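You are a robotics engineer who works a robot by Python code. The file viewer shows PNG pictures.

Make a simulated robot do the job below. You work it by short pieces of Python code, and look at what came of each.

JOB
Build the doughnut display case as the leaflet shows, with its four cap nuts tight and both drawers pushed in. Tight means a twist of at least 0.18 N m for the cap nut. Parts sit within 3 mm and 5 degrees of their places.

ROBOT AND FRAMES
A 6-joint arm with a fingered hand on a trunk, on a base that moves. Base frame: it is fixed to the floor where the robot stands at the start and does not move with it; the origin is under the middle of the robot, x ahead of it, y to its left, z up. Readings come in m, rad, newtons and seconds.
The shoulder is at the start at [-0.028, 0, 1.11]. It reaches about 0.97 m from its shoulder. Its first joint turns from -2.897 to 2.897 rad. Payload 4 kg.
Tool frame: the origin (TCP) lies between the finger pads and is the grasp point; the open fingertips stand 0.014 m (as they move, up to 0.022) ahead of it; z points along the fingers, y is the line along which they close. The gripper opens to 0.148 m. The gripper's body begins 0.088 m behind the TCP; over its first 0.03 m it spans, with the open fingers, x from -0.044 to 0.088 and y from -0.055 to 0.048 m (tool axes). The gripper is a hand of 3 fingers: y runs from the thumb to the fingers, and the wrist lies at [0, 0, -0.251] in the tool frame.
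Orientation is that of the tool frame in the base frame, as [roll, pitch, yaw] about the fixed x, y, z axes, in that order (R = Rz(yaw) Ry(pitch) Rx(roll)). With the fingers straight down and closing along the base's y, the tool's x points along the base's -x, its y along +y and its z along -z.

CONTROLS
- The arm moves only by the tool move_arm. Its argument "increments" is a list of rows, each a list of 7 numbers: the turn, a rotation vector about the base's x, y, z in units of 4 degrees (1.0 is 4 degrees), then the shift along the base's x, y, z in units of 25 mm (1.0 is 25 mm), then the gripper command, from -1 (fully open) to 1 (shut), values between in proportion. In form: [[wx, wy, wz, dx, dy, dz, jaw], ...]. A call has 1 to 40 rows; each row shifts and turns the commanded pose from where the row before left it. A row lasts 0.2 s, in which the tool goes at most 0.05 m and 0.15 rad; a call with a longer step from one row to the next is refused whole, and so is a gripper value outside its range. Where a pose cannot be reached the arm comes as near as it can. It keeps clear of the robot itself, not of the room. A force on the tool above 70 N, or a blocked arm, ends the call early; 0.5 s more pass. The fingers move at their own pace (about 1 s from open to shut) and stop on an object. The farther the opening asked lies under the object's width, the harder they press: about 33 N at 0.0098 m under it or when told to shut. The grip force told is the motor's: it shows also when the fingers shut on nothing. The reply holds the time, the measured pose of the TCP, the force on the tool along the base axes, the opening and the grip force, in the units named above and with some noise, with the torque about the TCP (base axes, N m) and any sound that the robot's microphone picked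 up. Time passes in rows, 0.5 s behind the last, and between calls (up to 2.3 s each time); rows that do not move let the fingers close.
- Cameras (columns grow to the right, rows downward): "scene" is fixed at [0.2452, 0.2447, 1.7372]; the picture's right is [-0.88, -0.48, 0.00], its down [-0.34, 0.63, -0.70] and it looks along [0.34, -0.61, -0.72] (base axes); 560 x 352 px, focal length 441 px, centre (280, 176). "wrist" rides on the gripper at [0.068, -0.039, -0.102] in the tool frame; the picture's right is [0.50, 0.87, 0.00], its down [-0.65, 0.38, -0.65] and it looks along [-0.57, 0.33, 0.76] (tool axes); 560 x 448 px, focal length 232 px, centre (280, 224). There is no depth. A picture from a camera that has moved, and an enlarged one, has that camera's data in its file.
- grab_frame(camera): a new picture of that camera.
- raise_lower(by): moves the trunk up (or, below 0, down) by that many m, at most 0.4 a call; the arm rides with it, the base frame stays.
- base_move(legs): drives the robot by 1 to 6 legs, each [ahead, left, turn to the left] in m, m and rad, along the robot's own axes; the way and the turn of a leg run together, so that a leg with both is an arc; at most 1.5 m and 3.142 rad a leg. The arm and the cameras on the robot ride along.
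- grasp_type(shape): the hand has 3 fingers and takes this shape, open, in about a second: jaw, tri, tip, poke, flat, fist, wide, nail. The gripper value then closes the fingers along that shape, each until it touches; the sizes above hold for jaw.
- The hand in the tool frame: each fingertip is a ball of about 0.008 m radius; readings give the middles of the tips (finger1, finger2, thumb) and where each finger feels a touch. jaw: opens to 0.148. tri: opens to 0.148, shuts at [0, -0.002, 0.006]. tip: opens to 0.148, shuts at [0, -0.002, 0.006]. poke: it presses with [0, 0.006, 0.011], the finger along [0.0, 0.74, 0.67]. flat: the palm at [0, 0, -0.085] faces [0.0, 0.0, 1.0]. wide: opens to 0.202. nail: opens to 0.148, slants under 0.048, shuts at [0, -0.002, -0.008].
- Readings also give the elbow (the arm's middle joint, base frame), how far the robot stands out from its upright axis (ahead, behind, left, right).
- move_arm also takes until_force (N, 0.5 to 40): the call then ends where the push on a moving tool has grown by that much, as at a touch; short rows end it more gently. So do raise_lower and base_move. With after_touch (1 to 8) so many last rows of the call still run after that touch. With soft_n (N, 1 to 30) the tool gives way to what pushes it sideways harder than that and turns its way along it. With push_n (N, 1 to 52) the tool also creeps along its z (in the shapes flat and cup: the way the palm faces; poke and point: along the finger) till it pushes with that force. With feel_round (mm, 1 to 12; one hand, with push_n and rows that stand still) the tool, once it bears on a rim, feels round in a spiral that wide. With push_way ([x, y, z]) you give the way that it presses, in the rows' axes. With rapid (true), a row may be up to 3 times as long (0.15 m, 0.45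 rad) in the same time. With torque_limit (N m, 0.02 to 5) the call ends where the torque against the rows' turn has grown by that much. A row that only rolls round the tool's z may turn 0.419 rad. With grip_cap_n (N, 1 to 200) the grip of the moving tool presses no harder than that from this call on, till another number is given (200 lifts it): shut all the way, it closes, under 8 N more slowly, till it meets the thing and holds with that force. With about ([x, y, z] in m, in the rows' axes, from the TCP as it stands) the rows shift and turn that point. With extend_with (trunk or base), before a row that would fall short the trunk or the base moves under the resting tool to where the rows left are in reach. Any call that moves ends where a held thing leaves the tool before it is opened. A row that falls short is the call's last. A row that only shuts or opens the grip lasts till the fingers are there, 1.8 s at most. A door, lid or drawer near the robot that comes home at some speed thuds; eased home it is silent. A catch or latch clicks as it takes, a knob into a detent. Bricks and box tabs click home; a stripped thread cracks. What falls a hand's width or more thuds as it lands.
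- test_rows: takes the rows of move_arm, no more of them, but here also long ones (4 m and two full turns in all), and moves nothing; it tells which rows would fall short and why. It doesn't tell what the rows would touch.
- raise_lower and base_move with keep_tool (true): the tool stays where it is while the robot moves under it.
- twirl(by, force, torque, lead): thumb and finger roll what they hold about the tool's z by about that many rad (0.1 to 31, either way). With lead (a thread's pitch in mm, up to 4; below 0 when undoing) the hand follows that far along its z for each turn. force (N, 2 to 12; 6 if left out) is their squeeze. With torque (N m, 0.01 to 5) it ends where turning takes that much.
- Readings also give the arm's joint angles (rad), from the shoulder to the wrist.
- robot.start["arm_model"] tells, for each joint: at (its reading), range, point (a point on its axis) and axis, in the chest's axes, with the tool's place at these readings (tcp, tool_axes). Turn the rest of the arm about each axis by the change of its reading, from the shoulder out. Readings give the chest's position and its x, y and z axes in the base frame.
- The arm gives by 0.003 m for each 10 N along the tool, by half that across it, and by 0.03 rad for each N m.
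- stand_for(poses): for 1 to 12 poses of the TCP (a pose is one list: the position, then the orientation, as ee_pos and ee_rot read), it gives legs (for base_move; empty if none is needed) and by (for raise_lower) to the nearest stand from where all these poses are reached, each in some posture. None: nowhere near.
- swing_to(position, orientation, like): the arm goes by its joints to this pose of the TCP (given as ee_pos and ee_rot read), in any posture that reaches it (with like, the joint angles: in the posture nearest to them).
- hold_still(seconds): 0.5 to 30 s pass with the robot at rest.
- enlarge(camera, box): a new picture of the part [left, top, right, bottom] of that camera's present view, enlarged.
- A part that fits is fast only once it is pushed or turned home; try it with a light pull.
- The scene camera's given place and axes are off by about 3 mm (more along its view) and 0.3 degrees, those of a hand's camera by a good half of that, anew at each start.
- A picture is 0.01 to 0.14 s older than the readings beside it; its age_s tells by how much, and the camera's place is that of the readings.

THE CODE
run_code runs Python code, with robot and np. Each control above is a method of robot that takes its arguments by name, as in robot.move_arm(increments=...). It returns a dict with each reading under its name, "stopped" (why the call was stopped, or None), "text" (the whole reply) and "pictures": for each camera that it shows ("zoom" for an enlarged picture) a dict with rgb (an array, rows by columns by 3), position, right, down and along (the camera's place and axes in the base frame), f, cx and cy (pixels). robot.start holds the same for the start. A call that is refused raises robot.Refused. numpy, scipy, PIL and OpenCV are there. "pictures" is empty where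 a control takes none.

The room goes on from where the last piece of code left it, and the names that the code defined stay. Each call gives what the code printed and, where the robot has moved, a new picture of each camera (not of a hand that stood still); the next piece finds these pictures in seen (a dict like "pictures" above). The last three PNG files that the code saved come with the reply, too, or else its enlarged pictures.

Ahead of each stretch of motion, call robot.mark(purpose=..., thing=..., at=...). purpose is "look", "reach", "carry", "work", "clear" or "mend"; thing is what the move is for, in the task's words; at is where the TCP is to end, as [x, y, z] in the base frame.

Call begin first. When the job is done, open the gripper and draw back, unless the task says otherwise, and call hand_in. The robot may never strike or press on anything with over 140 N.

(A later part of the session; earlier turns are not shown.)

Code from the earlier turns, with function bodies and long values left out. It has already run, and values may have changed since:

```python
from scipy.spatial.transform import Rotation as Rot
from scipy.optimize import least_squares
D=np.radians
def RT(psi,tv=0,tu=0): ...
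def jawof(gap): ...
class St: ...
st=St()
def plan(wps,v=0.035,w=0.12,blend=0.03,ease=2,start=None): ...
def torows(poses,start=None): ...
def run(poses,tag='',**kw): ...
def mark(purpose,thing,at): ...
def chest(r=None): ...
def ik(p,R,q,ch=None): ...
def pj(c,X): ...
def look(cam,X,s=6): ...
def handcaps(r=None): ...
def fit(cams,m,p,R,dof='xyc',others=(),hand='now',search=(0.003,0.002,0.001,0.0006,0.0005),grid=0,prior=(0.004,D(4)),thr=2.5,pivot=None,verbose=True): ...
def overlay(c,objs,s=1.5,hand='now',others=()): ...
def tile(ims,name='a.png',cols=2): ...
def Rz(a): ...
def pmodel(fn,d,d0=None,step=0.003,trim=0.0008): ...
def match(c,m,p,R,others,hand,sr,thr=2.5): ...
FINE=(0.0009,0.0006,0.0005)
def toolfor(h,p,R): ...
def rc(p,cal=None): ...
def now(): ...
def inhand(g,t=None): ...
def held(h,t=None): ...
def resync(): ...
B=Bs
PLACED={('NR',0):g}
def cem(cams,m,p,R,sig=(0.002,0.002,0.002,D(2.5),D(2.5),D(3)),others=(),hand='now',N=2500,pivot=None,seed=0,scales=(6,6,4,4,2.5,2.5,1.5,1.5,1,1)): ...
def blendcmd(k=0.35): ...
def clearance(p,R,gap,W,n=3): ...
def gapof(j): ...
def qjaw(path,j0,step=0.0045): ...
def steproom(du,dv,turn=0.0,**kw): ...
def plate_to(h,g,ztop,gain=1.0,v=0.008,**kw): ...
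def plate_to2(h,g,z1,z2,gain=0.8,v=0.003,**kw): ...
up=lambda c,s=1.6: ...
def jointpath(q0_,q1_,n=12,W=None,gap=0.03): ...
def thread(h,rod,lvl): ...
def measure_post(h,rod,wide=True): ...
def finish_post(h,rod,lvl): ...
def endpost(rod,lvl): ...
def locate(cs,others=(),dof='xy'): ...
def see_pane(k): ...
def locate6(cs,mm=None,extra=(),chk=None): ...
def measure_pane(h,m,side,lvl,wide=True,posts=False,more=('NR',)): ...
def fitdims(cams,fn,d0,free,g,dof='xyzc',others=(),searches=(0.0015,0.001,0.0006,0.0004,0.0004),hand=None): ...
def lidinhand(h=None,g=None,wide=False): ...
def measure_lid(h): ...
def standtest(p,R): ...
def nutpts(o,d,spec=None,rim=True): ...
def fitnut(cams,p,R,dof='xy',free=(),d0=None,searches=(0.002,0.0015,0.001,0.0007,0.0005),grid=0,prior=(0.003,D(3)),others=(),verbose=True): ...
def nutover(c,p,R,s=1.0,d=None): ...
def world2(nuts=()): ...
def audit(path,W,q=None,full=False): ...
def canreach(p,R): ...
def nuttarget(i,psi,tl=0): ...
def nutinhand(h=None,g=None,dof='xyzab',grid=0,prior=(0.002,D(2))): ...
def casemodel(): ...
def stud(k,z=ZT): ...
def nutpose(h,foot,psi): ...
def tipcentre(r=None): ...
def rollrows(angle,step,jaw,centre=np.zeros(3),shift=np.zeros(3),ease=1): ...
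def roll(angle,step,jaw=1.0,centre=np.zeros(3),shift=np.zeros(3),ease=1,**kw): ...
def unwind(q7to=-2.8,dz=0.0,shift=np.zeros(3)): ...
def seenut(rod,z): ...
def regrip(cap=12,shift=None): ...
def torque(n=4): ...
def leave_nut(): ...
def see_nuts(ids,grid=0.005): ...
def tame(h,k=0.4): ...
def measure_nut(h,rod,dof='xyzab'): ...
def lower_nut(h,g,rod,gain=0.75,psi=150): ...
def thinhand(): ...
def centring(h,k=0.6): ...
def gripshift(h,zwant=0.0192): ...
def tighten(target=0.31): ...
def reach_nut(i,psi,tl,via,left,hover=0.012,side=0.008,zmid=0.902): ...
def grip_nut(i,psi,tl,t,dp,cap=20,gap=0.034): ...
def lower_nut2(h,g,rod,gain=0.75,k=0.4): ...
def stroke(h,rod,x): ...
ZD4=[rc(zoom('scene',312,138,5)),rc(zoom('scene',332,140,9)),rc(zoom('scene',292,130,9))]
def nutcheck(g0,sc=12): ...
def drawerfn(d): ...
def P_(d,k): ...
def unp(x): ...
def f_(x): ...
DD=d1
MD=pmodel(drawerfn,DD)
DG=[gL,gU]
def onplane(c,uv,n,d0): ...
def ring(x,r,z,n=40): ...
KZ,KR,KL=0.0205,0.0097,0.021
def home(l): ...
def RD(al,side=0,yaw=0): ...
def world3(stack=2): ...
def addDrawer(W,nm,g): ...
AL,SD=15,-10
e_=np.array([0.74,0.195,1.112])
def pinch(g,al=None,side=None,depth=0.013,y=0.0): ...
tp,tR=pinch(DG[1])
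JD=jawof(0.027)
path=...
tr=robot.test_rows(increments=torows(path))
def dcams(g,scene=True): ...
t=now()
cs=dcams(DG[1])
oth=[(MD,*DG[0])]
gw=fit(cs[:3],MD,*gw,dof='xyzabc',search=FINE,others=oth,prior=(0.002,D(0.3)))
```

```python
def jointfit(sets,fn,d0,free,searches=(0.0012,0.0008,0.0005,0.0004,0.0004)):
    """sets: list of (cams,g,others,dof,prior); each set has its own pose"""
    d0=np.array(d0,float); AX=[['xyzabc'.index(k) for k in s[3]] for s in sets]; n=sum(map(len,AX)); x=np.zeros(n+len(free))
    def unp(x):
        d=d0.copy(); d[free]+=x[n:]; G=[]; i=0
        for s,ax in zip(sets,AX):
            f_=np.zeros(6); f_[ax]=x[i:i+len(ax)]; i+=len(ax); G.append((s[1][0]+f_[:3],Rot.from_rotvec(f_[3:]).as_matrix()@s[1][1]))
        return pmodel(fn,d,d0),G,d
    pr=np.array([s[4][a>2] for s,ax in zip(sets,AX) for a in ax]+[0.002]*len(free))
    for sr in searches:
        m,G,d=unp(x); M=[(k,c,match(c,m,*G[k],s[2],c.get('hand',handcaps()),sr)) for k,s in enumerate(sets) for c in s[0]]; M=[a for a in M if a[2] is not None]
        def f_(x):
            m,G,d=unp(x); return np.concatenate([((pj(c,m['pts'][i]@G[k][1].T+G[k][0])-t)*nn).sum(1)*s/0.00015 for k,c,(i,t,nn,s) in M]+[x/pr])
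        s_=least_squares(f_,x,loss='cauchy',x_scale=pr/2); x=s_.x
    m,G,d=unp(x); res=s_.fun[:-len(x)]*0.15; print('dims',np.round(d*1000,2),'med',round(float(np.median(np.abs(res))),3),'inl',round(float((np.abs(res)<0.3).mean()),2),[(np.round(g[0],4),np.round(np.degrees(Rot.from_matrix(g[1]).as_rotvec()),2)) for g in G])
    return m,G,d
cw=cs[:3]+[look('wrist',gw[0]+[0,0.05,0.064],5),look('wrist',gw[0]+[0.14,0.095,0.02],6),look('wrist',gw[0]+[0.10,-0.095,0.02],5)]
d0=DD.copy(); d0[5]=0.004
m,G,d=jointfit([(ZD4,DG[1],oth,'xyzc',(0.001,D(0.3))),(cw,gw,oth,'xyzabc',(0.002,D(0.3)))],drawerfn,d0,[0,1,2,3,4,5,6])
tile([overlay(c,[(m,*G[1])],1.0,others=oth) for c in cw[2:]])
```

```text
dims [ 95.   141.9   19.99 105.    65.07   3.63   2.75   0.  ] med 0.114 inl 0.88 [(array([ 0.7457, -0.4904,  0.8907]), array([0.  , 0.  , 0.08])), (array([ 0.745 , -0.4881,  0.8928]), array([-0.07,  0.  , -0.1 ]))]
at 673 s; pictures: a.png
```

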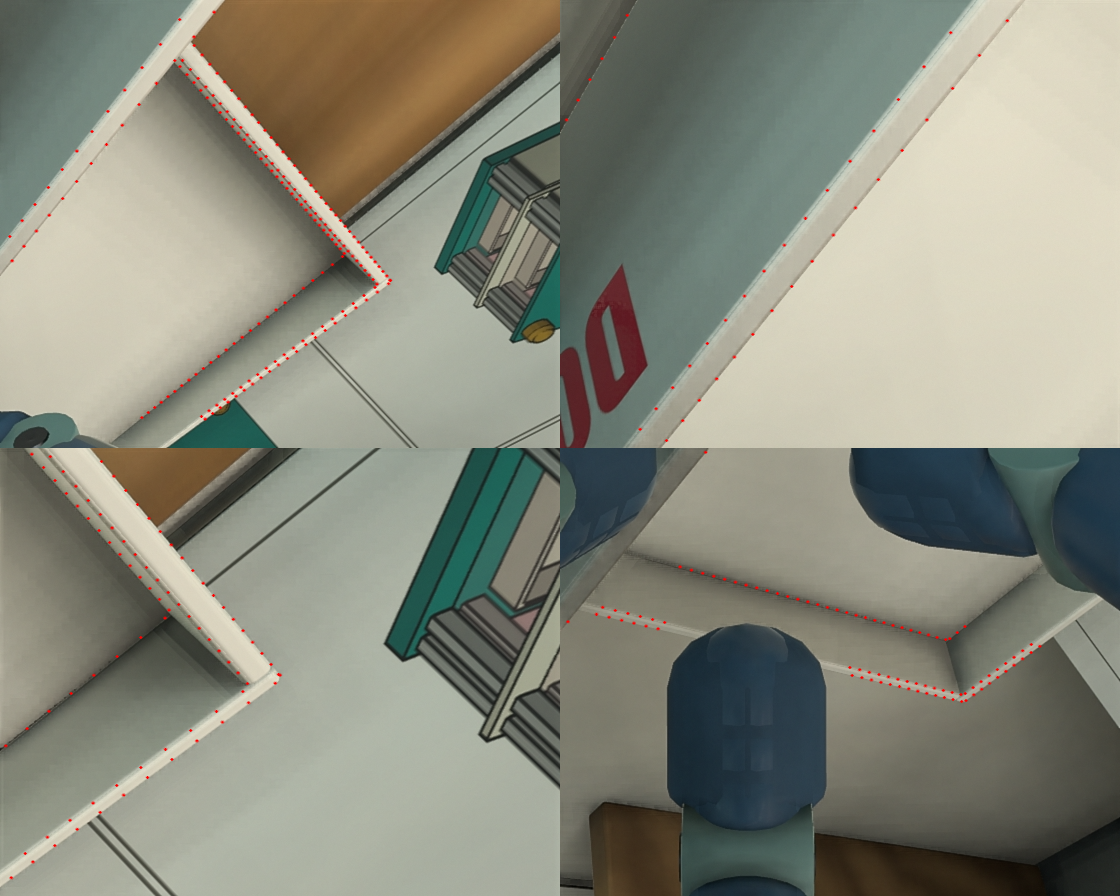

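```python
DD=d; MD=m; DG[1]=G[0]; gw=G[1]; DG[0]=(DG[0][0]+[-0.0006,0,0],DG[0][1]); oth=[(MD,*DG[0])]
st.pc,st.Rc=st.p.copy(),st.R.copy(); st.p,st.R=t; blendcmd(0.3)
tp,tR=pinch(gw)
r=run(plan([(tp+[0,0,0.022],tR,None),(tp,tR,None)],v=0.008,ease=1,blend=0.005),until_force=2.5)
def drawerfit(g,oth=(),sig=(0.002,D(0.3)),scene=False,pivot=None):
    t=now(); cs=dcams(g,scene)+[look('wrist',g[0]+g[1]@[0.14,0.095,0.02],6),look('wrist',g[0]+g[1]@[0.12,-0.095,0.02],5)]
    cw=[c for c in cs if c['kind']=='wrist']
    g2=cem(cw,MD,*g,sig=(sig[0],)*3+(sig[1],)*3,others=oth,N=1500,pivot=pivot); g2=fit(cw,MD,*g2,dof='xyzabc',search=FINE,others=oth,prior=(0.002,D(0.5)),pivot=pivot)
    h=inhand(g2,t); print('   pinch point in hand mm',np.round((h[0]+h[1]@[-DD[5]/2,0,DD[4]-0.013])*1000,1))
    return h,g2,cs
h,g2,cs=drawerfit(gw,oth); tile([overlay(c,[(MD,*g2)],1.0,others=oth) for c in cs[:2]])
```

```text
t 674.3 stop None | pos [ 0.7483 -0.4902  0.9516] err mm [ 3.4 -3.3  0.1] rot err deg [-0.36 -0.16  0.07] | F [ 0.3  0.2 -0.4] T [ 0.01 -0.02  0.04] | gap 0.0267 grip 0.0
     joints allow a turn about the tool's z of: [3.665, -2.269]
fit p [ 0.7452 -0.4886  0.8921] rot [-0.07  0.01 -0.03] moved [-0.2 -0.   0.2] | n [(407, 422), (198, 215), (180, 181), (79, 79), (106, 108)] med mm 0.134 inl 0.83
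   pinch point in hand mm [ 2.8 -4.9  5.3]
at 674 s; pictures: scene, wrist, a.png
```

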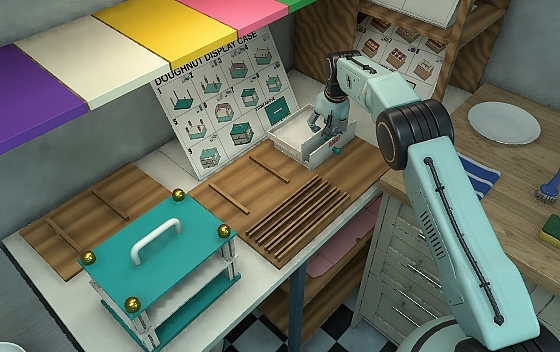

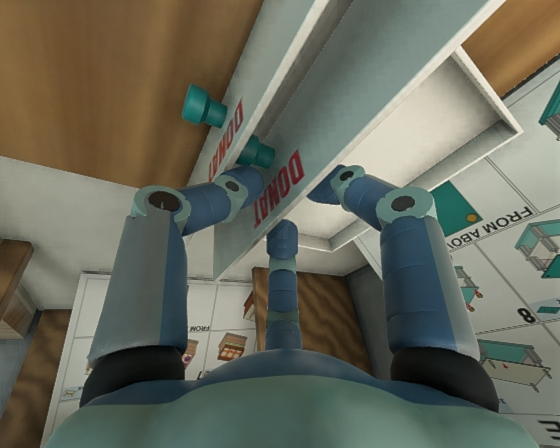

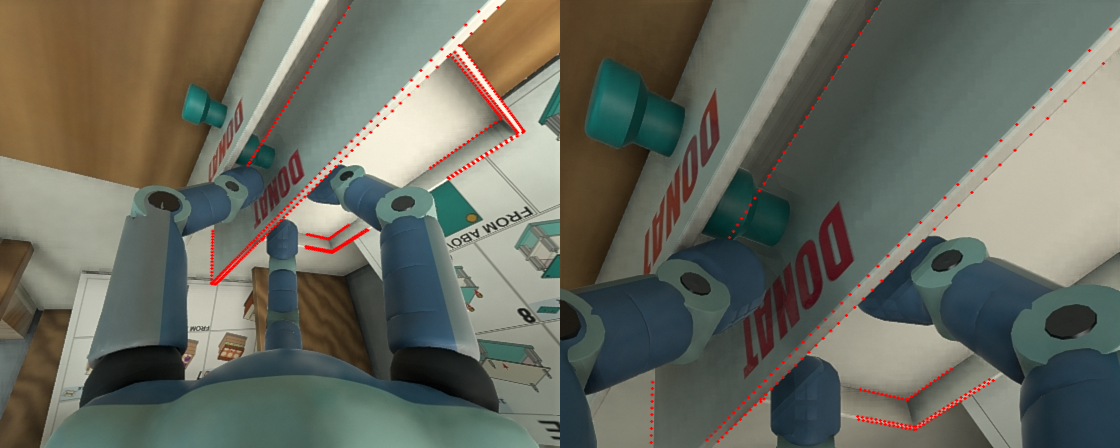

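```python
resync(); p1=st.p+[-0.0014,0.0015,-0.001]
r=run([(p1,st.R,jawof(0.016)),(p1,st.R,1.0),(p1,st.R,1.0),(p1,st.R,1.0),(p1,st.R,1.0)],grip_cap_n=20); print(r['fingertips'])
h,g2,cs=drawerfit(g2,oth,sig=(0.0015,D(1.0)),pivot=[0,0,0.052]); tile([overlay(c,[(MD,*g2)],1.0,others=oth) for c in cs[:2]])
```

```text
t 677.0 stop None | pos [ 0.7451 -0.4884  0.9503] err mm [-0.3  0.2  0.4] rot err deg [-0.11  0.05 -0.03] | F [-0.3  0.4 -0.5] T [-0.    0.04 -0.01] | gap 0.005 grip 20.8
     mean force: [0.07, 0.15, 0.12] / touch: [-, -, [0.0003, -0.0064, 0.0064]] / joints allow a turn about the tool's z of: [3.665, -2.269]
[[0.0045, 0.0032, 0.0066], [-0.0063, 0.0041, 0.0053], [-0.0003, -0.0107, 0.0054]]
fit p [ 0.744  -0.4894  0.8938] rot [-0.01  0.37  0.12] moved [-0. -0.  0.] | n [(380, 397), (176, 187), (182, 183), (82, 82), (71, 74)] med mm 0.156 inl 0.85
   pinch point in hand mm [ 0.6 -3.7  3.9]
at 677 s; pictures: scene, wrist, a.png
```

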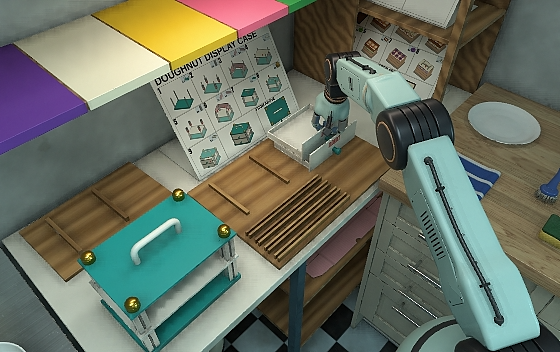

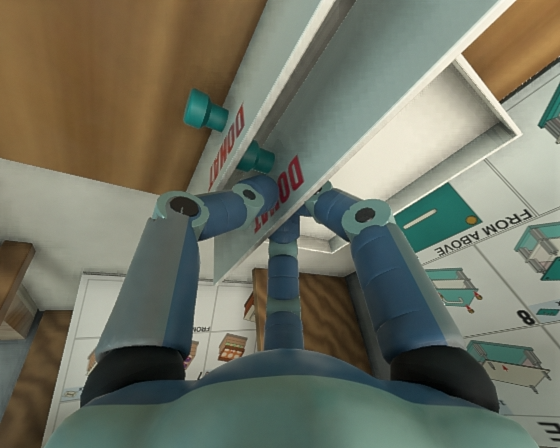

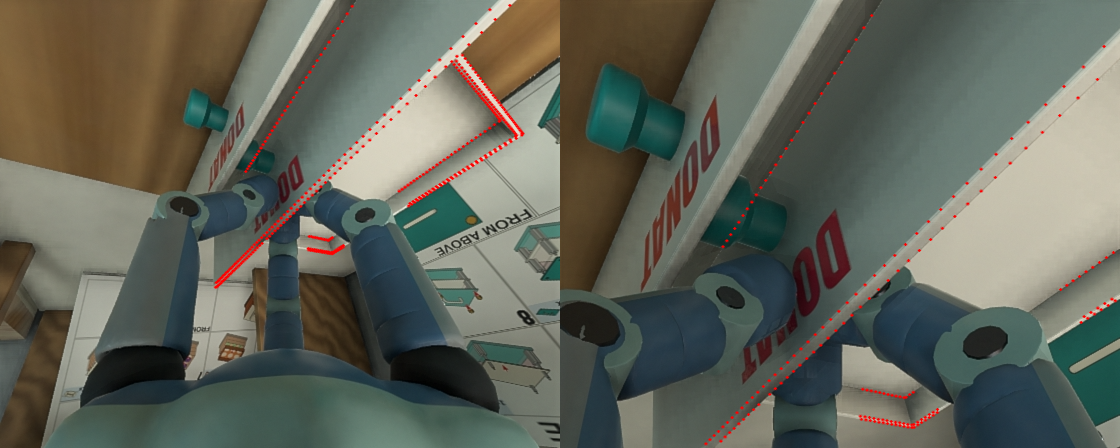

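```python
hD=h; resync(); mark('carry','drawer',pinch((home(0)[0]+[-0.04,0,0],B[1]))[0])
r=run(plan([(st.p+[0.002,0,0.016],None,None)],v=0.006,ease=1)); print(r['fingertips'])
def heldfit(h,oth=(),sig=(0.001,D(1.5))):
    g=held(h); h2,g2,cs=drawerfit(g,oth,sig=sig,pivot=[0,0,0.052]); print('   drawer',np.round(g2[0],4),'rot deg',np.round(np.degrees(Rot.from_matrix(g2[1]).as_rotvec()),2)); return h2,g2,cs
h,g2,cs=heldfit(hD,oth,sig=(0.001,D(2.5))); c=look('scene',g2[0]+[0.06,0,0.02],4.5); tile([overlay(c,[(MD,*g2)],1.0,others=oth) for c in cs[:3]+[c]])
```

```text
t 678.0 stop None | pos [ 0.7483 -0.4889  0.9682] err mm [1.2 0.3 1.5] rot err deg [-0.16  0.11  0.06] | F [ 0.1  0.7 -2.4] T [ 0.03  0.11 -0.02] | gap 0.0051 grip 20.2
     touch: [-, -, [-0.0009, -0.0067, 0.0051]] / joints allow a turn about the tool's z of: [3.491, -2.269]
[[0.0045, 0.0032, 0.0066], [-0.0063, 0.0041, 0.0053], [-0.0003, -0.0107, 0.0054]]
fit p [ 0.7429 -0.489   0.9109] rot [-0.59  5.82  0.89] moved [-0.   0.1  0. ] | n [(339, 374), (152, 176), (187, 189), (54, 54), (47, 51)] med mm 0.162 inl 0.75
   pinch point in hand mm [ 1.  -3.   4.1]
   drawer [ 0.7429 -0.489   0.9109] rot deg [-0.59  5.82  0.89]
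at 678 s; pictures: scene, wrist, a.png
```

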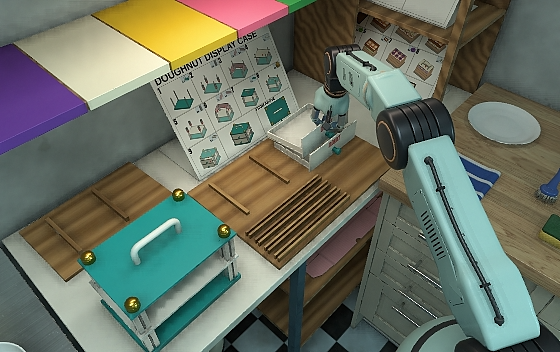

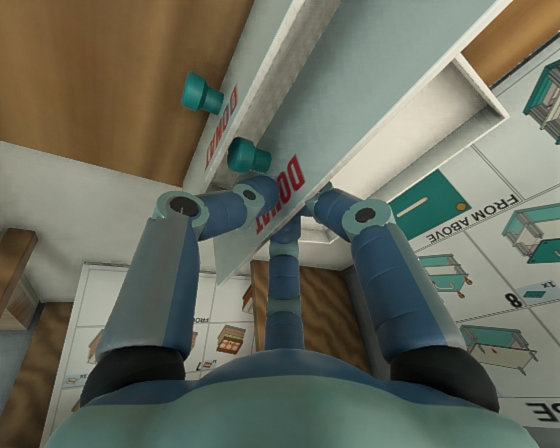

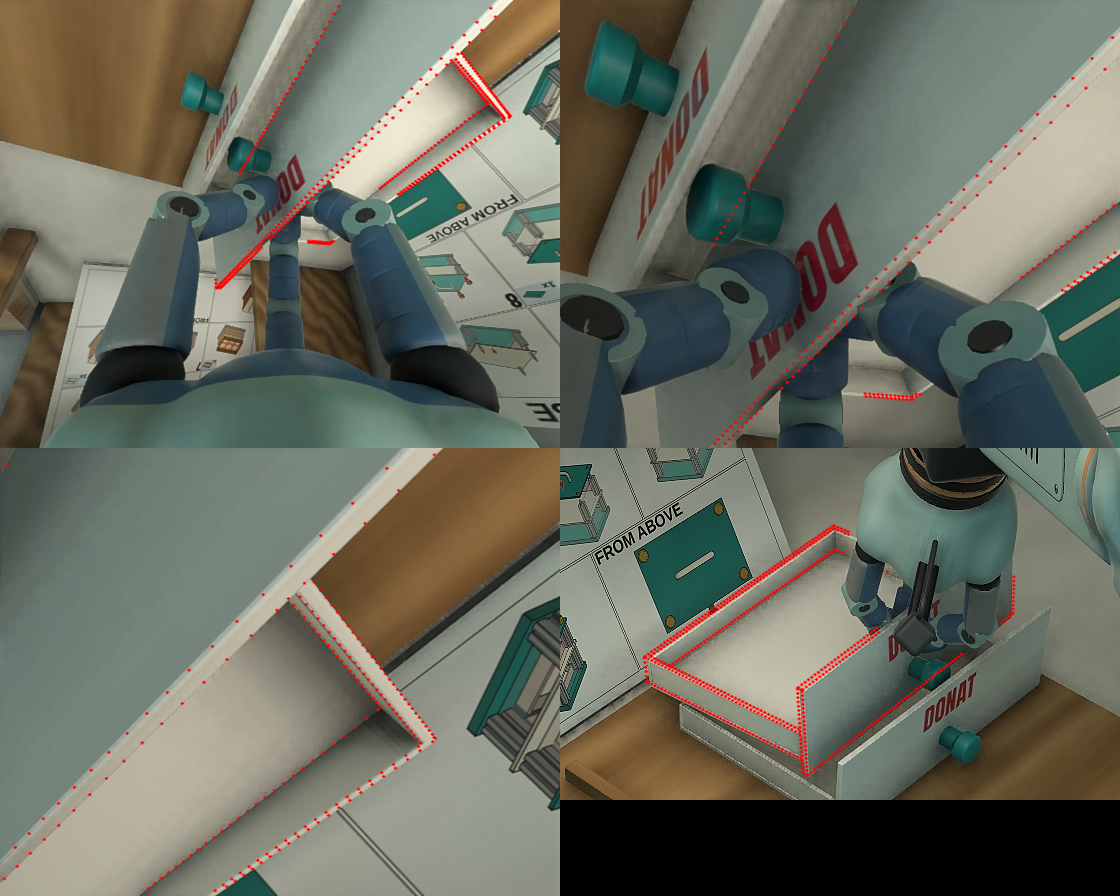

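```python
hD=h
def dclear(g,W,n=1):
    X=np.vstack([MD['pts'],[[-DD[5]-KL,a,KZ+b] for a in (-KR,KR) for b in (-KR,KR)]])@g[1].T+g[0]; out=[]
    for k,(c,Rb,h_) in W.items():
        Y=np.abs((X-np.array(c))@Rb)-np.array(h_); dd=np.linalg.norm(np.maximum(Y,0),axis=1)+np.minimum(Y.max(1),0); out.append((round(float(dd.min())*1000,1),k))
    return sorted(out)[:n]
def Ry(a): return Rot.from_rotvec([0,a,0]).as_matrix()
def entry(l,dist,dy=0.0,dz=0.008,yaw=0.0,pitch=0.0):
    """drawer pose whose back-left top corner is `dist` inside the front posts' face, dy left of its home line"""
    p,R=home(l); Rd=R@Rz(yaw)@Ry(pitch); return p+R@[dist,DD[0]+dy,dz]-Rd@[DD[1],DD[0],0],Rd
def daudit(path,h,W,full=False):
    q=np.array(st.r['joint angles']); o=[]
    for p,R,j in path:
        q,e=ik(p,R,q); o.append((dclear(held(h,(p,R)),W)[0],clearance(p,R,max(gapof(j),0.004),W,1)[0],np.round(q[3:],2),round(e,4)))
        if full: print(np.round(p,3),*o[-1])
    print('rows',len(path),'drawer',min(a[0] for a in o),'hand',min(a[1] for a in o),'ik',max(a[3] for a in o),'q',np.round(q,2))
resync(); g=held(hD); W=world3(1)
G_=[(g[0]+[0.003,0,0.05],DG[1][1]),(np.array([0.56,-0.33,0.975]),Rz(D(0))),(np.array([0.435,-0.15,0.95]),B[1]),entry(0,-0.035,-0.04,0.03),entry(0,-0.018,-0.002,0.01,D(-2))]
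wps=[(*toolfor(hD,*x),None) for x in G_]
path=plan(wps,v=0.026,w=0.06,blend=[0.015,0.06,0.06,0.02],ease=3); daudit(path,hD,W,True)
```

```text
[ 0.748 -0.489  0.974] (4.6, 'd0.0') (31.6, 'd0.0', 'f2.2') [ 0.86  0.15  0.95 -0.63] 0.0
[ 0.747 -0.489  0.987] (8.8, 'd0.0') (41.7, 'd0.0', 'f2.2') [ 0.89  0.17  0.93 -0.64] 0.0
[ 0.746 -0.489  1.006] (25.9, 'd0.0') (58.4, 'd0.0', 'f2.2') [ 0.94  0.21  0.9  -0.66] 0.0
[ 0.735 -0.48   1.019] (31.4, 'd0.0') (67.7, 'd0.0', 'f2.2') [ 1.05  0.23  0.85 -0.68] 0.0
[ 0.715 -0.464  1.02 ] (28.1, 'd0.0') (68.2, 'd0.0', 'f2.2') [ 1.2   0.25  0.78 -0.7 ] 0.0
[ 0.696 -0.447  1.022] (29.6, 'd0.0') (72.8, 'd0.0', 'f2.2') [ 1.34  0.26  0.72 -0.72] 0.0
[ 0.676 -0.43   1.023] (31.0, 'd0.0') (79.5, 'd0.0', 'f0.2') [ 1.46  0.27  0.67 -0.73] 0.0
[ 0.657 -0.413  1.025] (32.5, 'd0.0') (88.7, 'd0.0', 'f0.2') [ 1.57  0.29  0.63 -0.74] 0.0
[ 0.637 -0.397  1.026] (34.0, 'd0.0') (100.7, 'd0.0', 'f0.2') [ 1.67  0.3   0.59 -0.75] 0.0
[ 0.618 -0.38   1.028] (35.5, 'd0.0') (115.3, 'd0.0', 'f0.2') [ 1.77  0.31  0.56 -0.76] 0.0
[ 0.598 -0.363  1.029] (36.9, 'd0.0') (125.1, 'rack', 'f2.2') [ 1.86  0.32  0.53 -0.77] 0.0
[ 0.58  -0.346  1.03 ] (37.6, 'd0.0') (125.7, 'rack', 'f2.2') [ 1.94  0.33  0.5  -0.77] 0.0
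[ 0.562 -0.328  1.03 ] (37.9, 'd0.0') (126.3, 'rack', 'f2.2') [ 2.03  0.34  0.47 -0.77] 0.0
[ 0.546 -0.308  1.028] (42.7, 'd0.0') (128.0, 'rack', 'f2.2') [ 2.1   0.35  0.44 -0.76] 0.0
[ 0.53  -0.288  1.026] (51.0, 'd0.0') (129.9, 'rack', 'f0.2') [ 2.18  0.35  0.41 -0.74] 0.0
[ 0.516 -0.267  1.023] (65.5, 'd0.0') (131.4, 'rack', 'f0.2') [ 2.25  0.34  0.39 -0.71] 0.0
[ 0.501 -0.246  1.02 ] (76.3, 'rack') (134.4, 'rack', 'f0.2') [ 2.31  0.33  0.36 -0.67] 0.0
[ 0.487 -0.225  1.018] (73.4, 'rack') (138.8, 'rack', 'f0.2') [ 2.38  0.31  0.34 -0.61] 0.0
[ 0.472 -0.204  1.015] (70.5, 'rack') (144.5, 'rack', 'f0.2') [ 2.44  0.27  0.32 -0.54] 0.0
[ 0.458 -0.183  1.012] (56.2, 'x3') (150.7, 'rack', 'f0.2') [ 2.49  0.22  0.3  -0.43] 0.0
[ 0.448 -0.161  1.008] (38.6, 'x3') (155.3, 'rack', 'f0.2') [ 2.53  0.14  0.29 -0.29] 0.0
[ 0.44  -0.138  1.004] (29.5, 'x3') (157.7, 'table', 'f0.2') [ 2.56  0.03  0.28 -0.11] 0.0
[ 0.436 -0.114  0.999] (32.0, 'x3') (156.1, 'table', 'f0.2') [ 2.57 -0.1   0.27  0.11] 0.0094
[ 0.435 -0.089  0.993] (32.8, 'x3') (152.4, 'table', 'f0.2') [ 2.57 -0.24  0.28  0.33] 0.0108
[ 0.435 -0.064  0.988] (32.2, 'x3') (147.9, 'table', 'f0.2') [ 2.57 -0.36  0.29  0.55] 0.0053
[ 0.435 -0.039  0.982] (31.6, 'x3') (143.4, 'table', 'f0.2') [ 2.56 -0.47  0.3   0.74] 0.0
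[ 0.435 -0.014  0.976] (31.4, 'x3') (139.0, 'table', 'f0.2') [ 2.54 -0.55  0.33  0.9 ] 0.0
[0.435 0.011 0.97 ] (32.1, 'x3') (134.7, 'table', 'f0.2') [ 2.51 -0.6   0.35  1.03] 0.0
[0.435 0.036 0.965] (33.8, 'x3') (130.4, 'table', 'f0.2') [ 2.47 -0.63  0.38  1.14] 0.0
[0.438 0.06  0.957] (31.4, 'postNR0') (122.7, 'table', 'f0.2') [ 2.43 -0.66  0.4   1.23] 0.0
[0.443 0.077 0.949] (26.4, 'base') (113.9, 'table', 'f0.2') [ 2.39 -0.67  0.41  1.29] 0.0
[0.446 0.088 0.944] (19.6, 'base') (107.8, 'table', 'f0.2') [ 2.36 -0.68  0.42  1.33] 0.0
[0.448 0.094 0.941] (16.3, 'base') (104.8, 'table', 'f0.2') [ 2.34 -0.68  0.43  1.34] 0.0
rows 33 drawer (4.6, 'd0.0') hand (31.6, 'd0.0', 'f2.2') ik 0.0108 q [ 0.79  0.19  0.    2.34 -0.68  0.43  1.34]
at 678 s; pictures: none, as the robot has not moved
```

```python
G_=[(g[0]+[0.003,0,0.055],DG[1][1]@Ry(D(2))),(np.array([0.56,-0.33,0.985]),Ry(D(3))),(np.array([0.44,-0.16,0.975]),B[1]@Ry(D(5))),(np.array([0.44,-0.02,0.945]),B[1]@Ry(D(4))),entry(0,-0.022,-0.002,0.012,D(-2))]
wps=[(*toolfor(hD,*x),None) for x in G_]
path=plan(wps,v=0.026,w=0.06,blend=[0.015,0.06,0.05,0.04],ease=3); daudit(path,hD,W,True); print(robot.test_rows(increments=torows(path))['text'])
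```

```text
[ 0.748 -0.489  0.974] (4.7, 'd0.0') (31.8, 'd0.0', 'f2.2') [ 0.85  0.15  0.96 -0.63] 0.0
[ 0.748 -0.489  0.987] (9.4, 'd0.0') (42.4, 'd0.0', 'f2.2') [ 0.86  0.16  0.96 -0.63] 0.0
[ 0.748 -0.489  1.007] (27.3, 'd0.0') (59.7, 'd0.0', 'f2.2') [ 0.87  0.18  0.96 -0.64] 0.0
[ 0.74  -0.483  1.023] (36.9, 'd0.0') (73.3, 'd0.0', 'f2.2') [ 0.95  0.19  0.93 -0.65] 0.0
[ 0.721 -0.466  1.026] (33.7, 'd0.0') (73.9, 'd0.0', 'f2.2') [ 1.11  0.2   0.86 -0.66] 0.0
[ 0.701 -0.449  1.028] (35.0, 'd0.0') (77.8, 'd0.0', 'f2.2') [ 1.26  0.21  0.8  -0.67] 0.0
[ 0.681 -0.432  1.03 ] (36.1, 'd0.0') (84.1, 'd0.0', 'f0.2') [ 1.38  0.22  0.75 -0.68] 0.0
[ 0.662 -0.416  1.032] (37.3, 'd0.0') (92.7, 'd0.0', 'f0.2') [ 1.5   0.22  0.71 -0.68] 0.0
[ 0.642 -0.399  1.034] (38.3, 'd0.0') (104.1, 'd0.0', 'f0.2') [ 1.6   0.23  0.67 -0.69] 0.0
[ 0.623 -0.382  1.036] (39.3, 'd0.0') (117.9, 'd0.0', 'f0.2') [ 1.7   0.23  0.64 -0.69] 0.0
[ 0.603 -0.365  1.038] (40.1, 'd0.0') (134.2, 'rack', 'f2.2') [ 1.79  0.24  0.61 -0.69] 0.0
[ 0.584 -0.347  1.039] (40.4, 'd0.0') (135.7, 'rack', 'f2.2') [ 1.88  0.24  0.59 -0.68] 0.0
[ 0.566 -0.329  1.04 ] (40.8, 'd0.0') (136.9, 'rack', 'f2.2') [ 1.96  0.24  0.56 -0.67] 0.0
[ 0.55  -0.309  1.04 ] (45.8, 'd0.0') (139.3, 'rack', 'f2.2') [ 2.03  0.23  0.54 -0.65] 0.0
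[ 0.534 -0.289  1.04 ] (54.4, 'd0.0') (141.8, 'rack', 'f0.2') [ 2.1   0.22  0.53 -0.62] 0.0
[ 0.519 -0.268  1.038] (68.7, 'd0.0') (144.2, 'rack', 'f0.2') [ 2.17  0.21  0.51 -0.58] 0.0
[ 0.504 -0.246  1.037] (83.2, 'rack') (148.0, 'rack', 'f0.2') [ 2.23  0.19  0.5  -0.53] 0.0
[ 0.49  -0.225  1.036] (81.3, 'rack') (153.0, 'rack', 'f0.2') [ 2.29  0.16  0.49 -0.47] 0.0
[ 0.475 -0.204  1.035] (78.1, 'x3') (159.2, 'rack', 'f0.2') [ 2.34  0.13  0.49 -0.41] 0.0
[ 0.461 -0.182  1.033] (57.6, 'x3') (165.3, 'rack', 'f0.2') [ 2.39  0.1   0.48 -0.32] 0.0
[ 0.452 -0.159  1.03 ] (39.9, 'x3') (164.2, 'x7', 'f0.0') [ 2.43  0.06  0.48 -0.22] 0.0
[ 0.446 -0.136  1.026] (29.7, 'x3') (158.4, 'x7', 'f0.0') [ 2.45  0.01  0.48 -0.1 ] 0.0
[ 0.444 -0.111  1.021] (29.1, 'x3') (152.3, 'x7', 'f0.0') [ 2.47 -0.05  0.47  0.04] 0.0
[ 0.444 -0.085  1.016] (28.1, 'x3') (148.1, 'x7', 'f0.0') [ 2.47 -0.12  0.47  0.19] 0.0
[ 0.444 -0.06   1.011] (27.2, 'x3') (146.8, 'x7', 'f0.0') [ 2.46 -0.18  0.47  0.34] 0.0
[ 0.444 -0.035  1.004] (26.1, 'x3') (145.8, 'x7', 'f0.0') [ 2.45 -0.24  0.46  0.48] 0.0
[ 0.444 -0.011  0.996] (24.4, 'x3') (144.8, 'x7', 'f0.0') [ 2.44 -0.31  0.46  0.64] 0.0
[0.444 0.013 0.985] (23.0, 'x3') (140.3, 'table', 'f0.2') [ 2.43 -0.39  0.44  0.8 ] 0.0
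[0.444 0.036 0.973] (24.6, 'x3') (130.9, 'table', 'f0.2') [ 2.42 -0.48  0.43  0.97] 0.0
[0.444 0.059 0.961] (27.5, 'postNR0') (121.8, 'table', 'f0.2') [ 2.39 -0.57  0.43  1.13] 0.0
[0.444 0.076 0.952] (26.7, 'base') (115.3, 'table', 'f0.2') [ 2.37 -0.62  0.43  1.24] 0.0
[0.444 0.088 0.946] (22.6, 'base') (111.1, 'table', 'f0.2') [ 2.36 -0.66  0.43  1.31] 0.0
[0.444 0.094 0.943] (20.7, 'base') (109.1, 'table', 'f0.2') [ 2.35 -0.67  0.43  1.34] 0.0
rows 33 drawer (4.7, 'd0.0') hand (31.8, 'd0.0', 'f2.2') ik 0.0 q [ 0.79  0.18  0.    2.35 -0.67  0.43  1.34]
every row is in reach
fingertips at the last pose, as now bent (base frame): [[0.458, -0.022, 0.938], [0.455, -0.032, 0.941], [0.443, -0.023, 0.935]]
at 678 s; pictures: scene, wrist
```

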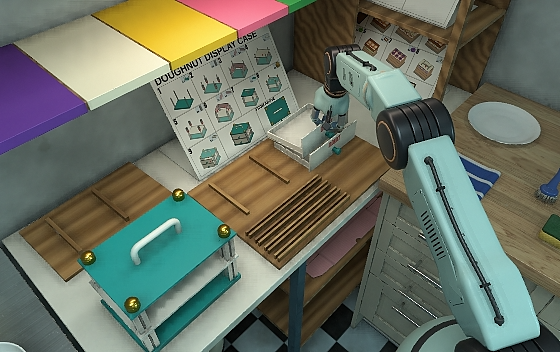

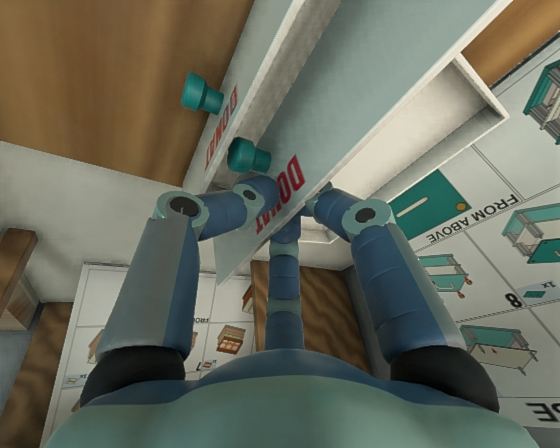

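```python
r=run(plan([wps[0]],v=0.02,w=0.06,ease=2),grip_cap_n=28); print(r['fingertips'])
h,g2,cs=heldfit(hD,oth,sig=(0.001,D(2.5))); print('turn in hand deg',np.round(np.degrees(Rot.from_matrix(h[1]@hD[1].T).as_rotvec()),2)); c=look('scene',g2[0]+[0.06,0,0.02],4.5); tile([overlay(c,[(MD,*g2)],1.0,others=oth) for c in cs[:1]+[c]])
```

```text
t 679.5 stop None | pos [ 0.747  -0.4892  1.0247] err mm [-0.4  0.   1.7] rot err deg [-0.12  0.09  0.42] | F [-0.1 -0.8 -2.4] T [ 0.01  0.12 -0.03] | gap 0.0049 grip 28.3
     touch: [-, -, [0.0004, -0.0058, 0.0057]] / joints allow a turn about the tool's z of: [3.665, -2.269]
[[0.004, 0.0044, 0.0064], [-0.0049, 0.0035, 0.0041], [0.0001, -0.0099, 0.0041]]
fit p [ 0.7471 -0.4874  0.967 ] rot [-0.34  1.7   0.85] moved [-0.2  0.1  0.1] | n [(356, 388), (151, 178), (180, 189), (83, 83), (36, 39)] med mm 0.147 inl 0.79
   pinch point in hand mm [ 1.  -2.6  3.9]
   drawer [ 0.7471 -0.4874  0.967 ] rot deg [-0.34  1.7   0.85]
turn in hand deg [-0.56 -0.2  -0.28]
at 679 s; pictures: scene, wrist, a.png
```

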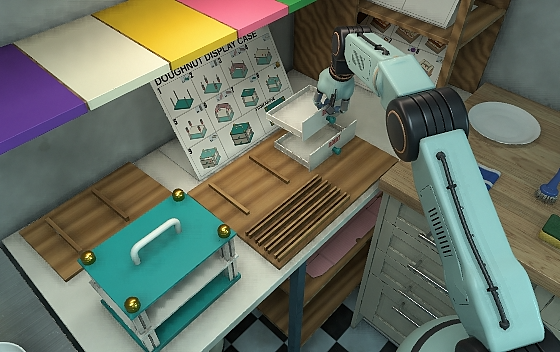

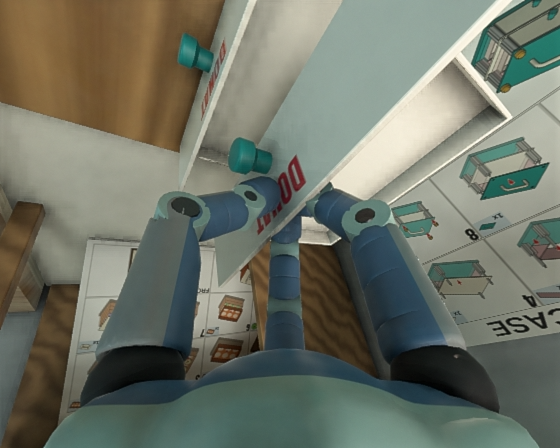

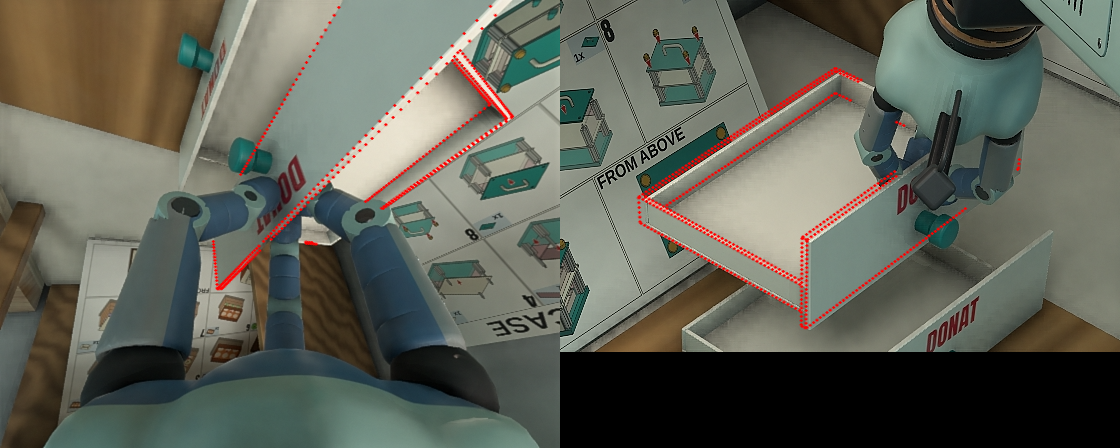

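```python
hD=h; resync()
wps=[(*toolfor(hD,*x),None) for x in G_[1:]]
path=plan(wps,v=0.026,w=0.06,blend=[0.06,0.05,0.04],ease=3); daudit(path,hD,W)
r=run(path); print(r['fingertips'])
g=held(hD); mm=casemodel()
cs=[rc(robot.grab_frame(camera='wrist')['pictures']['wrist']),look('wrist',g[0]+g[1]@[0.15,0.095,0.02],4),look('wrist',g[0]+g[1]@[0.15,-0.095,0.02],5),look('scene',g[0]+g[1]@[0.13,0.03,0.02],4.5)]
tile([overlay(c,[(MD,*g),(mm,*B)],1.0) for c in cs])
```

```text
rows 31 drawer (20.7, 'base') hand (74.0, 'd0.0', 'f2.2') ik 0.0 q [ 0.79  0.18  0.    2.35 -0.65  0.43  1.32]
 t 686.0 stop None | pos [0.4411 0.0895 0.9411] err mm [-2.4 -3.9 -1.9] rot err deg [ 0.26 -0.32 -0.25] | F [-0.3  0.2 -3.5] T [-0.01  0.1   0.  ] | gap 0.005 grip 27.9
     touch: [[0.02, 0.0046, -0.0117], -, [0.0001, -0.0049, 0.0068]] / joints allow a turn about the tool's z of: [1.571, -4.363]
[[0.004, 0.0044, 0.0064], [-0.0054, 0.0052, 0.0053], [0.0001, -0.0099, 0.0041]]
at 686 s; pictures: scene, wrist, a.png
```

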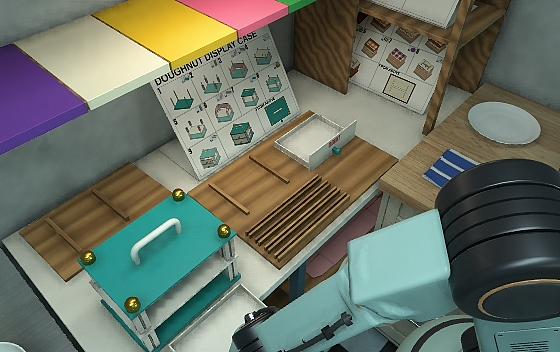

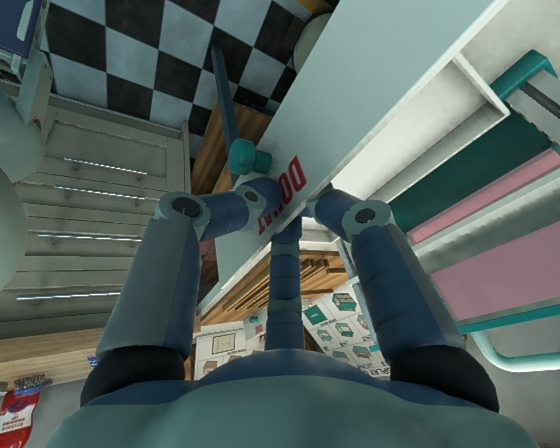

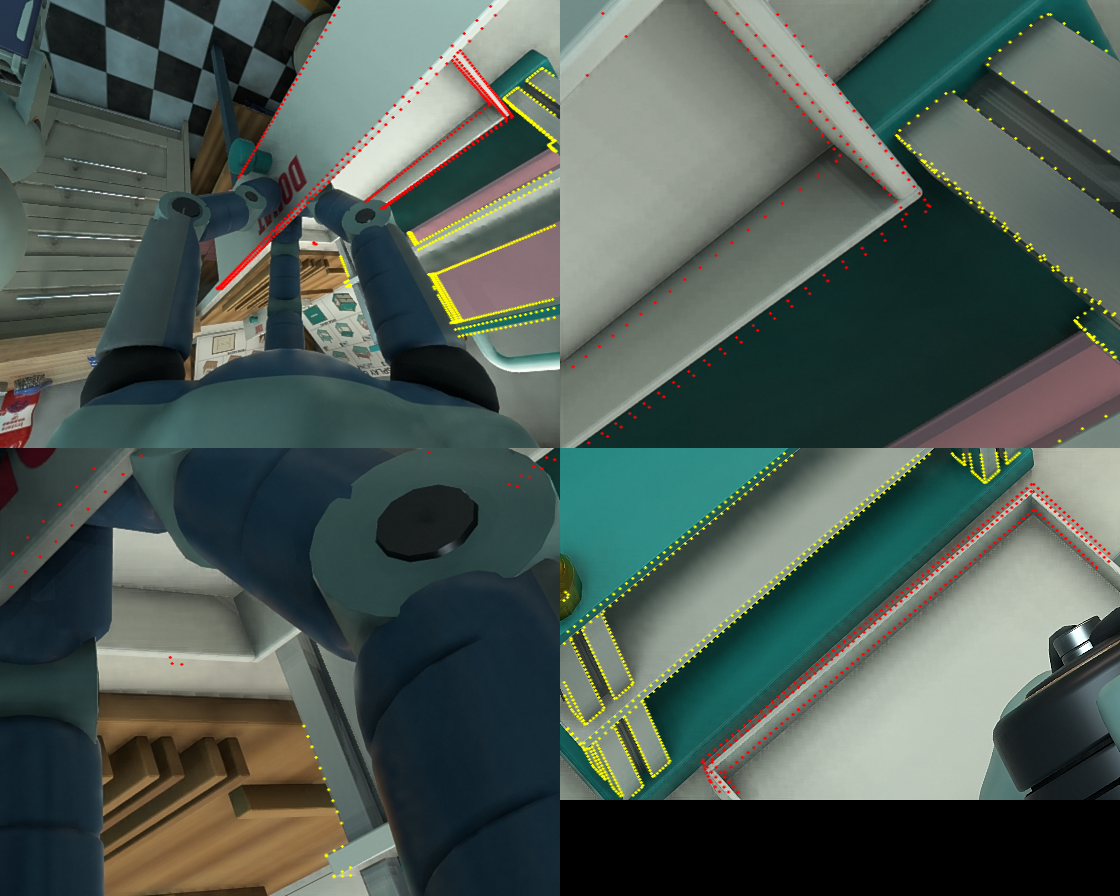

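```python
for k,g_ in PLACED.items():
    if k[0][0]=='N': print(k,np.round(B[1].T@(g_[0]-B[0])*1000,2),np.round(np.degrees(Rot.from_matrix(B[1].T@g_[1]).as_rotvec()),1))
def corners(g,l):
    p,R=home(l); X=np.array([[DD[1],DD[0],0],[DD[1],-DD[0],0],[0,0,0]])@g[1].T+g[0]; Y=(X-p)@R*1000; Y[0,1]-=DD[0]*1000; Y[1,1]+=DD[0]*1000
    print('   back-left',np.round(Y[0],1),'back-right',np.round(Y[1],1),'front mid',np.round(Y[2],1),'rot',np.round(np.degrees(Rot.from_matrix(R.T@g[1]).as_rotvec()),2)); return Y
def measure_drawer(h,l,sig=(0.0008,D(1.0)),extra=()):
    t=now(); g=held(h,t); mm=casemodel(); p,R=home(l)
    cw=[rc(robot.grab_frame(camera='wrist')['pictures']['wrist']),look('wrist',p+R@[-0.01,0.09,0.03],3),look('wrist',p+R@[-0.01,-0.095,0.03],4),look('wrist',g[0]+g[1]@[0.03,0.06,0.04],2.2)]
    sc=[look('scene',p+R@[0,0.0,0.02],4.2),look('scene',p+R@[0,0.085,0.02],10),look('scene',p+R@[0,-0.085,0.02],10)]
    th=thinhand()
    cw[2]['hand']=([(a,b,0.0105 if x<0.02 else x) for a,b,x in th[0]],th[1])
    oth=[(mm,*B)]+list(extra)
    g=cem(cw,MD,*g,sig=(sig[0],)*3+(sig[1],)*3,others=oth,N=1500,pivot=[0,0,0.052]); g=fit(cw,MD,*g,dof='xyzabc',search=FINE,others=oth,prior=(0.002,D(0.5)),pivot=[0,0,0.052],verbose=False); h=inhand(g,t)
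    Tf=locate6(cw,mm,extra=[(MD,*g)]+list(extra)); t=Tf(t); g=held(h,t); corners(g,l)
    g=cem(cw+sc,MD,*g,sig=(0.0006,)*3+(D(0.4),)*3,others=oth,N=1500,pivot=[0.05,0,0.03],scales=(4,2.5,2.5,1.5,1.5,1,1)); g=fit(cw+sc,MD,*g,dof='xyzabc',search=FINE,others=oth,prior=(0.002,D(0.5)),pivot=[0.05,0,0.03])
    h=inhand(g,t); Y=corners(g,l); st.pc,st.Rc=st.p.copy(),st.R.copy(); st.p,st.R=t
    print('   pinch point in hand mm',np.round((h[0]+h[1]@[-DD[5]/2,0,DD[4]-0.013])*1000,1),'lean',round(float(np.degrees(np.arcsin(h[1][2,0]))),1))
    return h,g,Y,[overlay(c,[(MD,*g),(mm,*B)],1.0,others=extra) for c in (cw[1],cw[2],sc[1],sc[2])]
h,g,Y,ims=measure_drawer(hD,0); tile(ims)
```

```text
('NR', 0) [ -72.75 -107.06   69.6 ] [ 0.   0.  -0.3]
('NL', 0) [-71.86 107.44  69.6 ] [0.  0.  0.6]
('NL', 1) [-71.18 107.88 144.8 ] [0.  0.  0.6]
('NR', 1) [ -71.83 -107.61  144.8 ] [ 0.   0.  -0.2]
   wrist place error mm [-0.77  0.08 -2.08] [ 0.05 -0.5   0.02] score 0.87
   back-left [-25.7  -3.8   6.8] back-right [-31.5  -3.7   7. ] front mid [-170.4    0.6    7.6] rot [-0.04  0.3  -1.77]
fit p [0.4394 0.0908 0.883 ] rot [ 0.16  0.43 -0.32] moved [-0.2  0.   0.4] | n [(334, 367), (192, 193), (57, 79), (247, 276), (232, 240), (64, 68), (46, 75)] med mm 0.128 inl 0.78
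   back-left [-27.6  -3.7   8. ] back-right [-32.7  -3.6   7.5] front mid [-172.     0.2    8.8] rot [ 0.17  0.43 -1.54]
   pinch point in hand mm [-0.2 -3.1  2.1] lean 21.1
at 686 s; pictures: a.png
```

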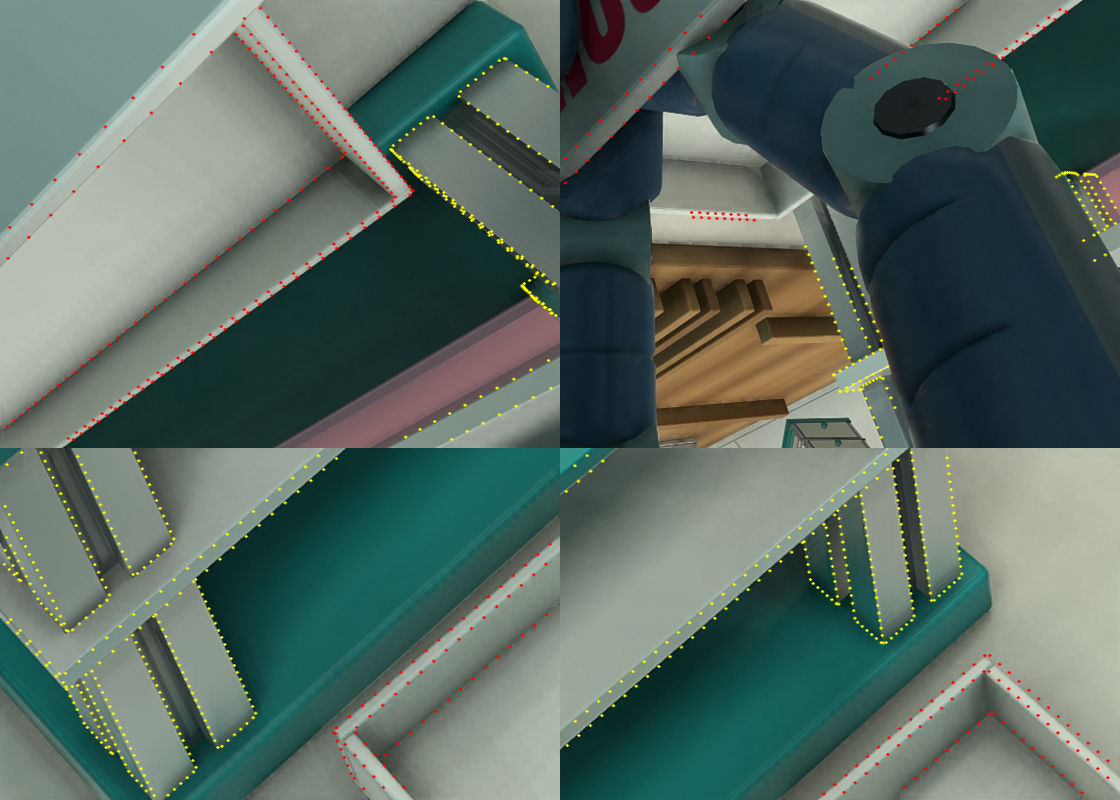

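```python
hD=h; blendcmd(0.3)
path=plan([(*toolfor(hD,*entry(0,-0.004,-0.0022,0.008,D(-3))),None)],v=0.007,w=0.03,ease=1)
r=run(path,until_force=3.0)
h,g,Y,ims=measure_drawer(hD,0,sig=(0.0005,D(0.5))); tile(ims)
```

```text
t 687.4 stop None | pos [0.4623 0.0956 0.9422] err mm [ 1.3 -1.4  4.9] rot err deg [-0.03  0.21  0.14] | F [-0.3 -1.  -1.7] T [-0.01  0.12 -0.01] | gap 0.005 grip 28.8
     touch: [[0.0201, 0.0052, -0.0121], -, [-0.0002, -0.0049, 0.0057]] / joints allow a turn about the tool's z of: [1.571, -4.363]
   wrist place error mm [-0.98 -0.53 -2.14] [ 0.16 -0.47  0.02] score 0.91
   back-left [-2.  -2.3  9.4] back-right [-12.1  -2.   10.3] front mid [-148.8    5.3    9.1] rot [-0.28 -0.27 -3.03]
fit p [0.4615 0.0967 0.8842] rot [-0.34 -0.2  -1.99] moved [-0.2  0.   0.3] | n [(351, 364), (178, 181), (59, 95), (256, 274), (246, 256), (57, 103), (94, 100)] med mm 0.126 inl 0.79
   back-left [-2.8 -2.5  9.9] back-right [-13.4  -2.2  11. ] front mid [-149.8    5.6   10. ] rot [-0.35 -0.19 -3.21]
   pinch point in hand mm [ 0.9 -2.7  2.4] lean 21.1
at 687 s; pictures: scene, wrist, a.png
```

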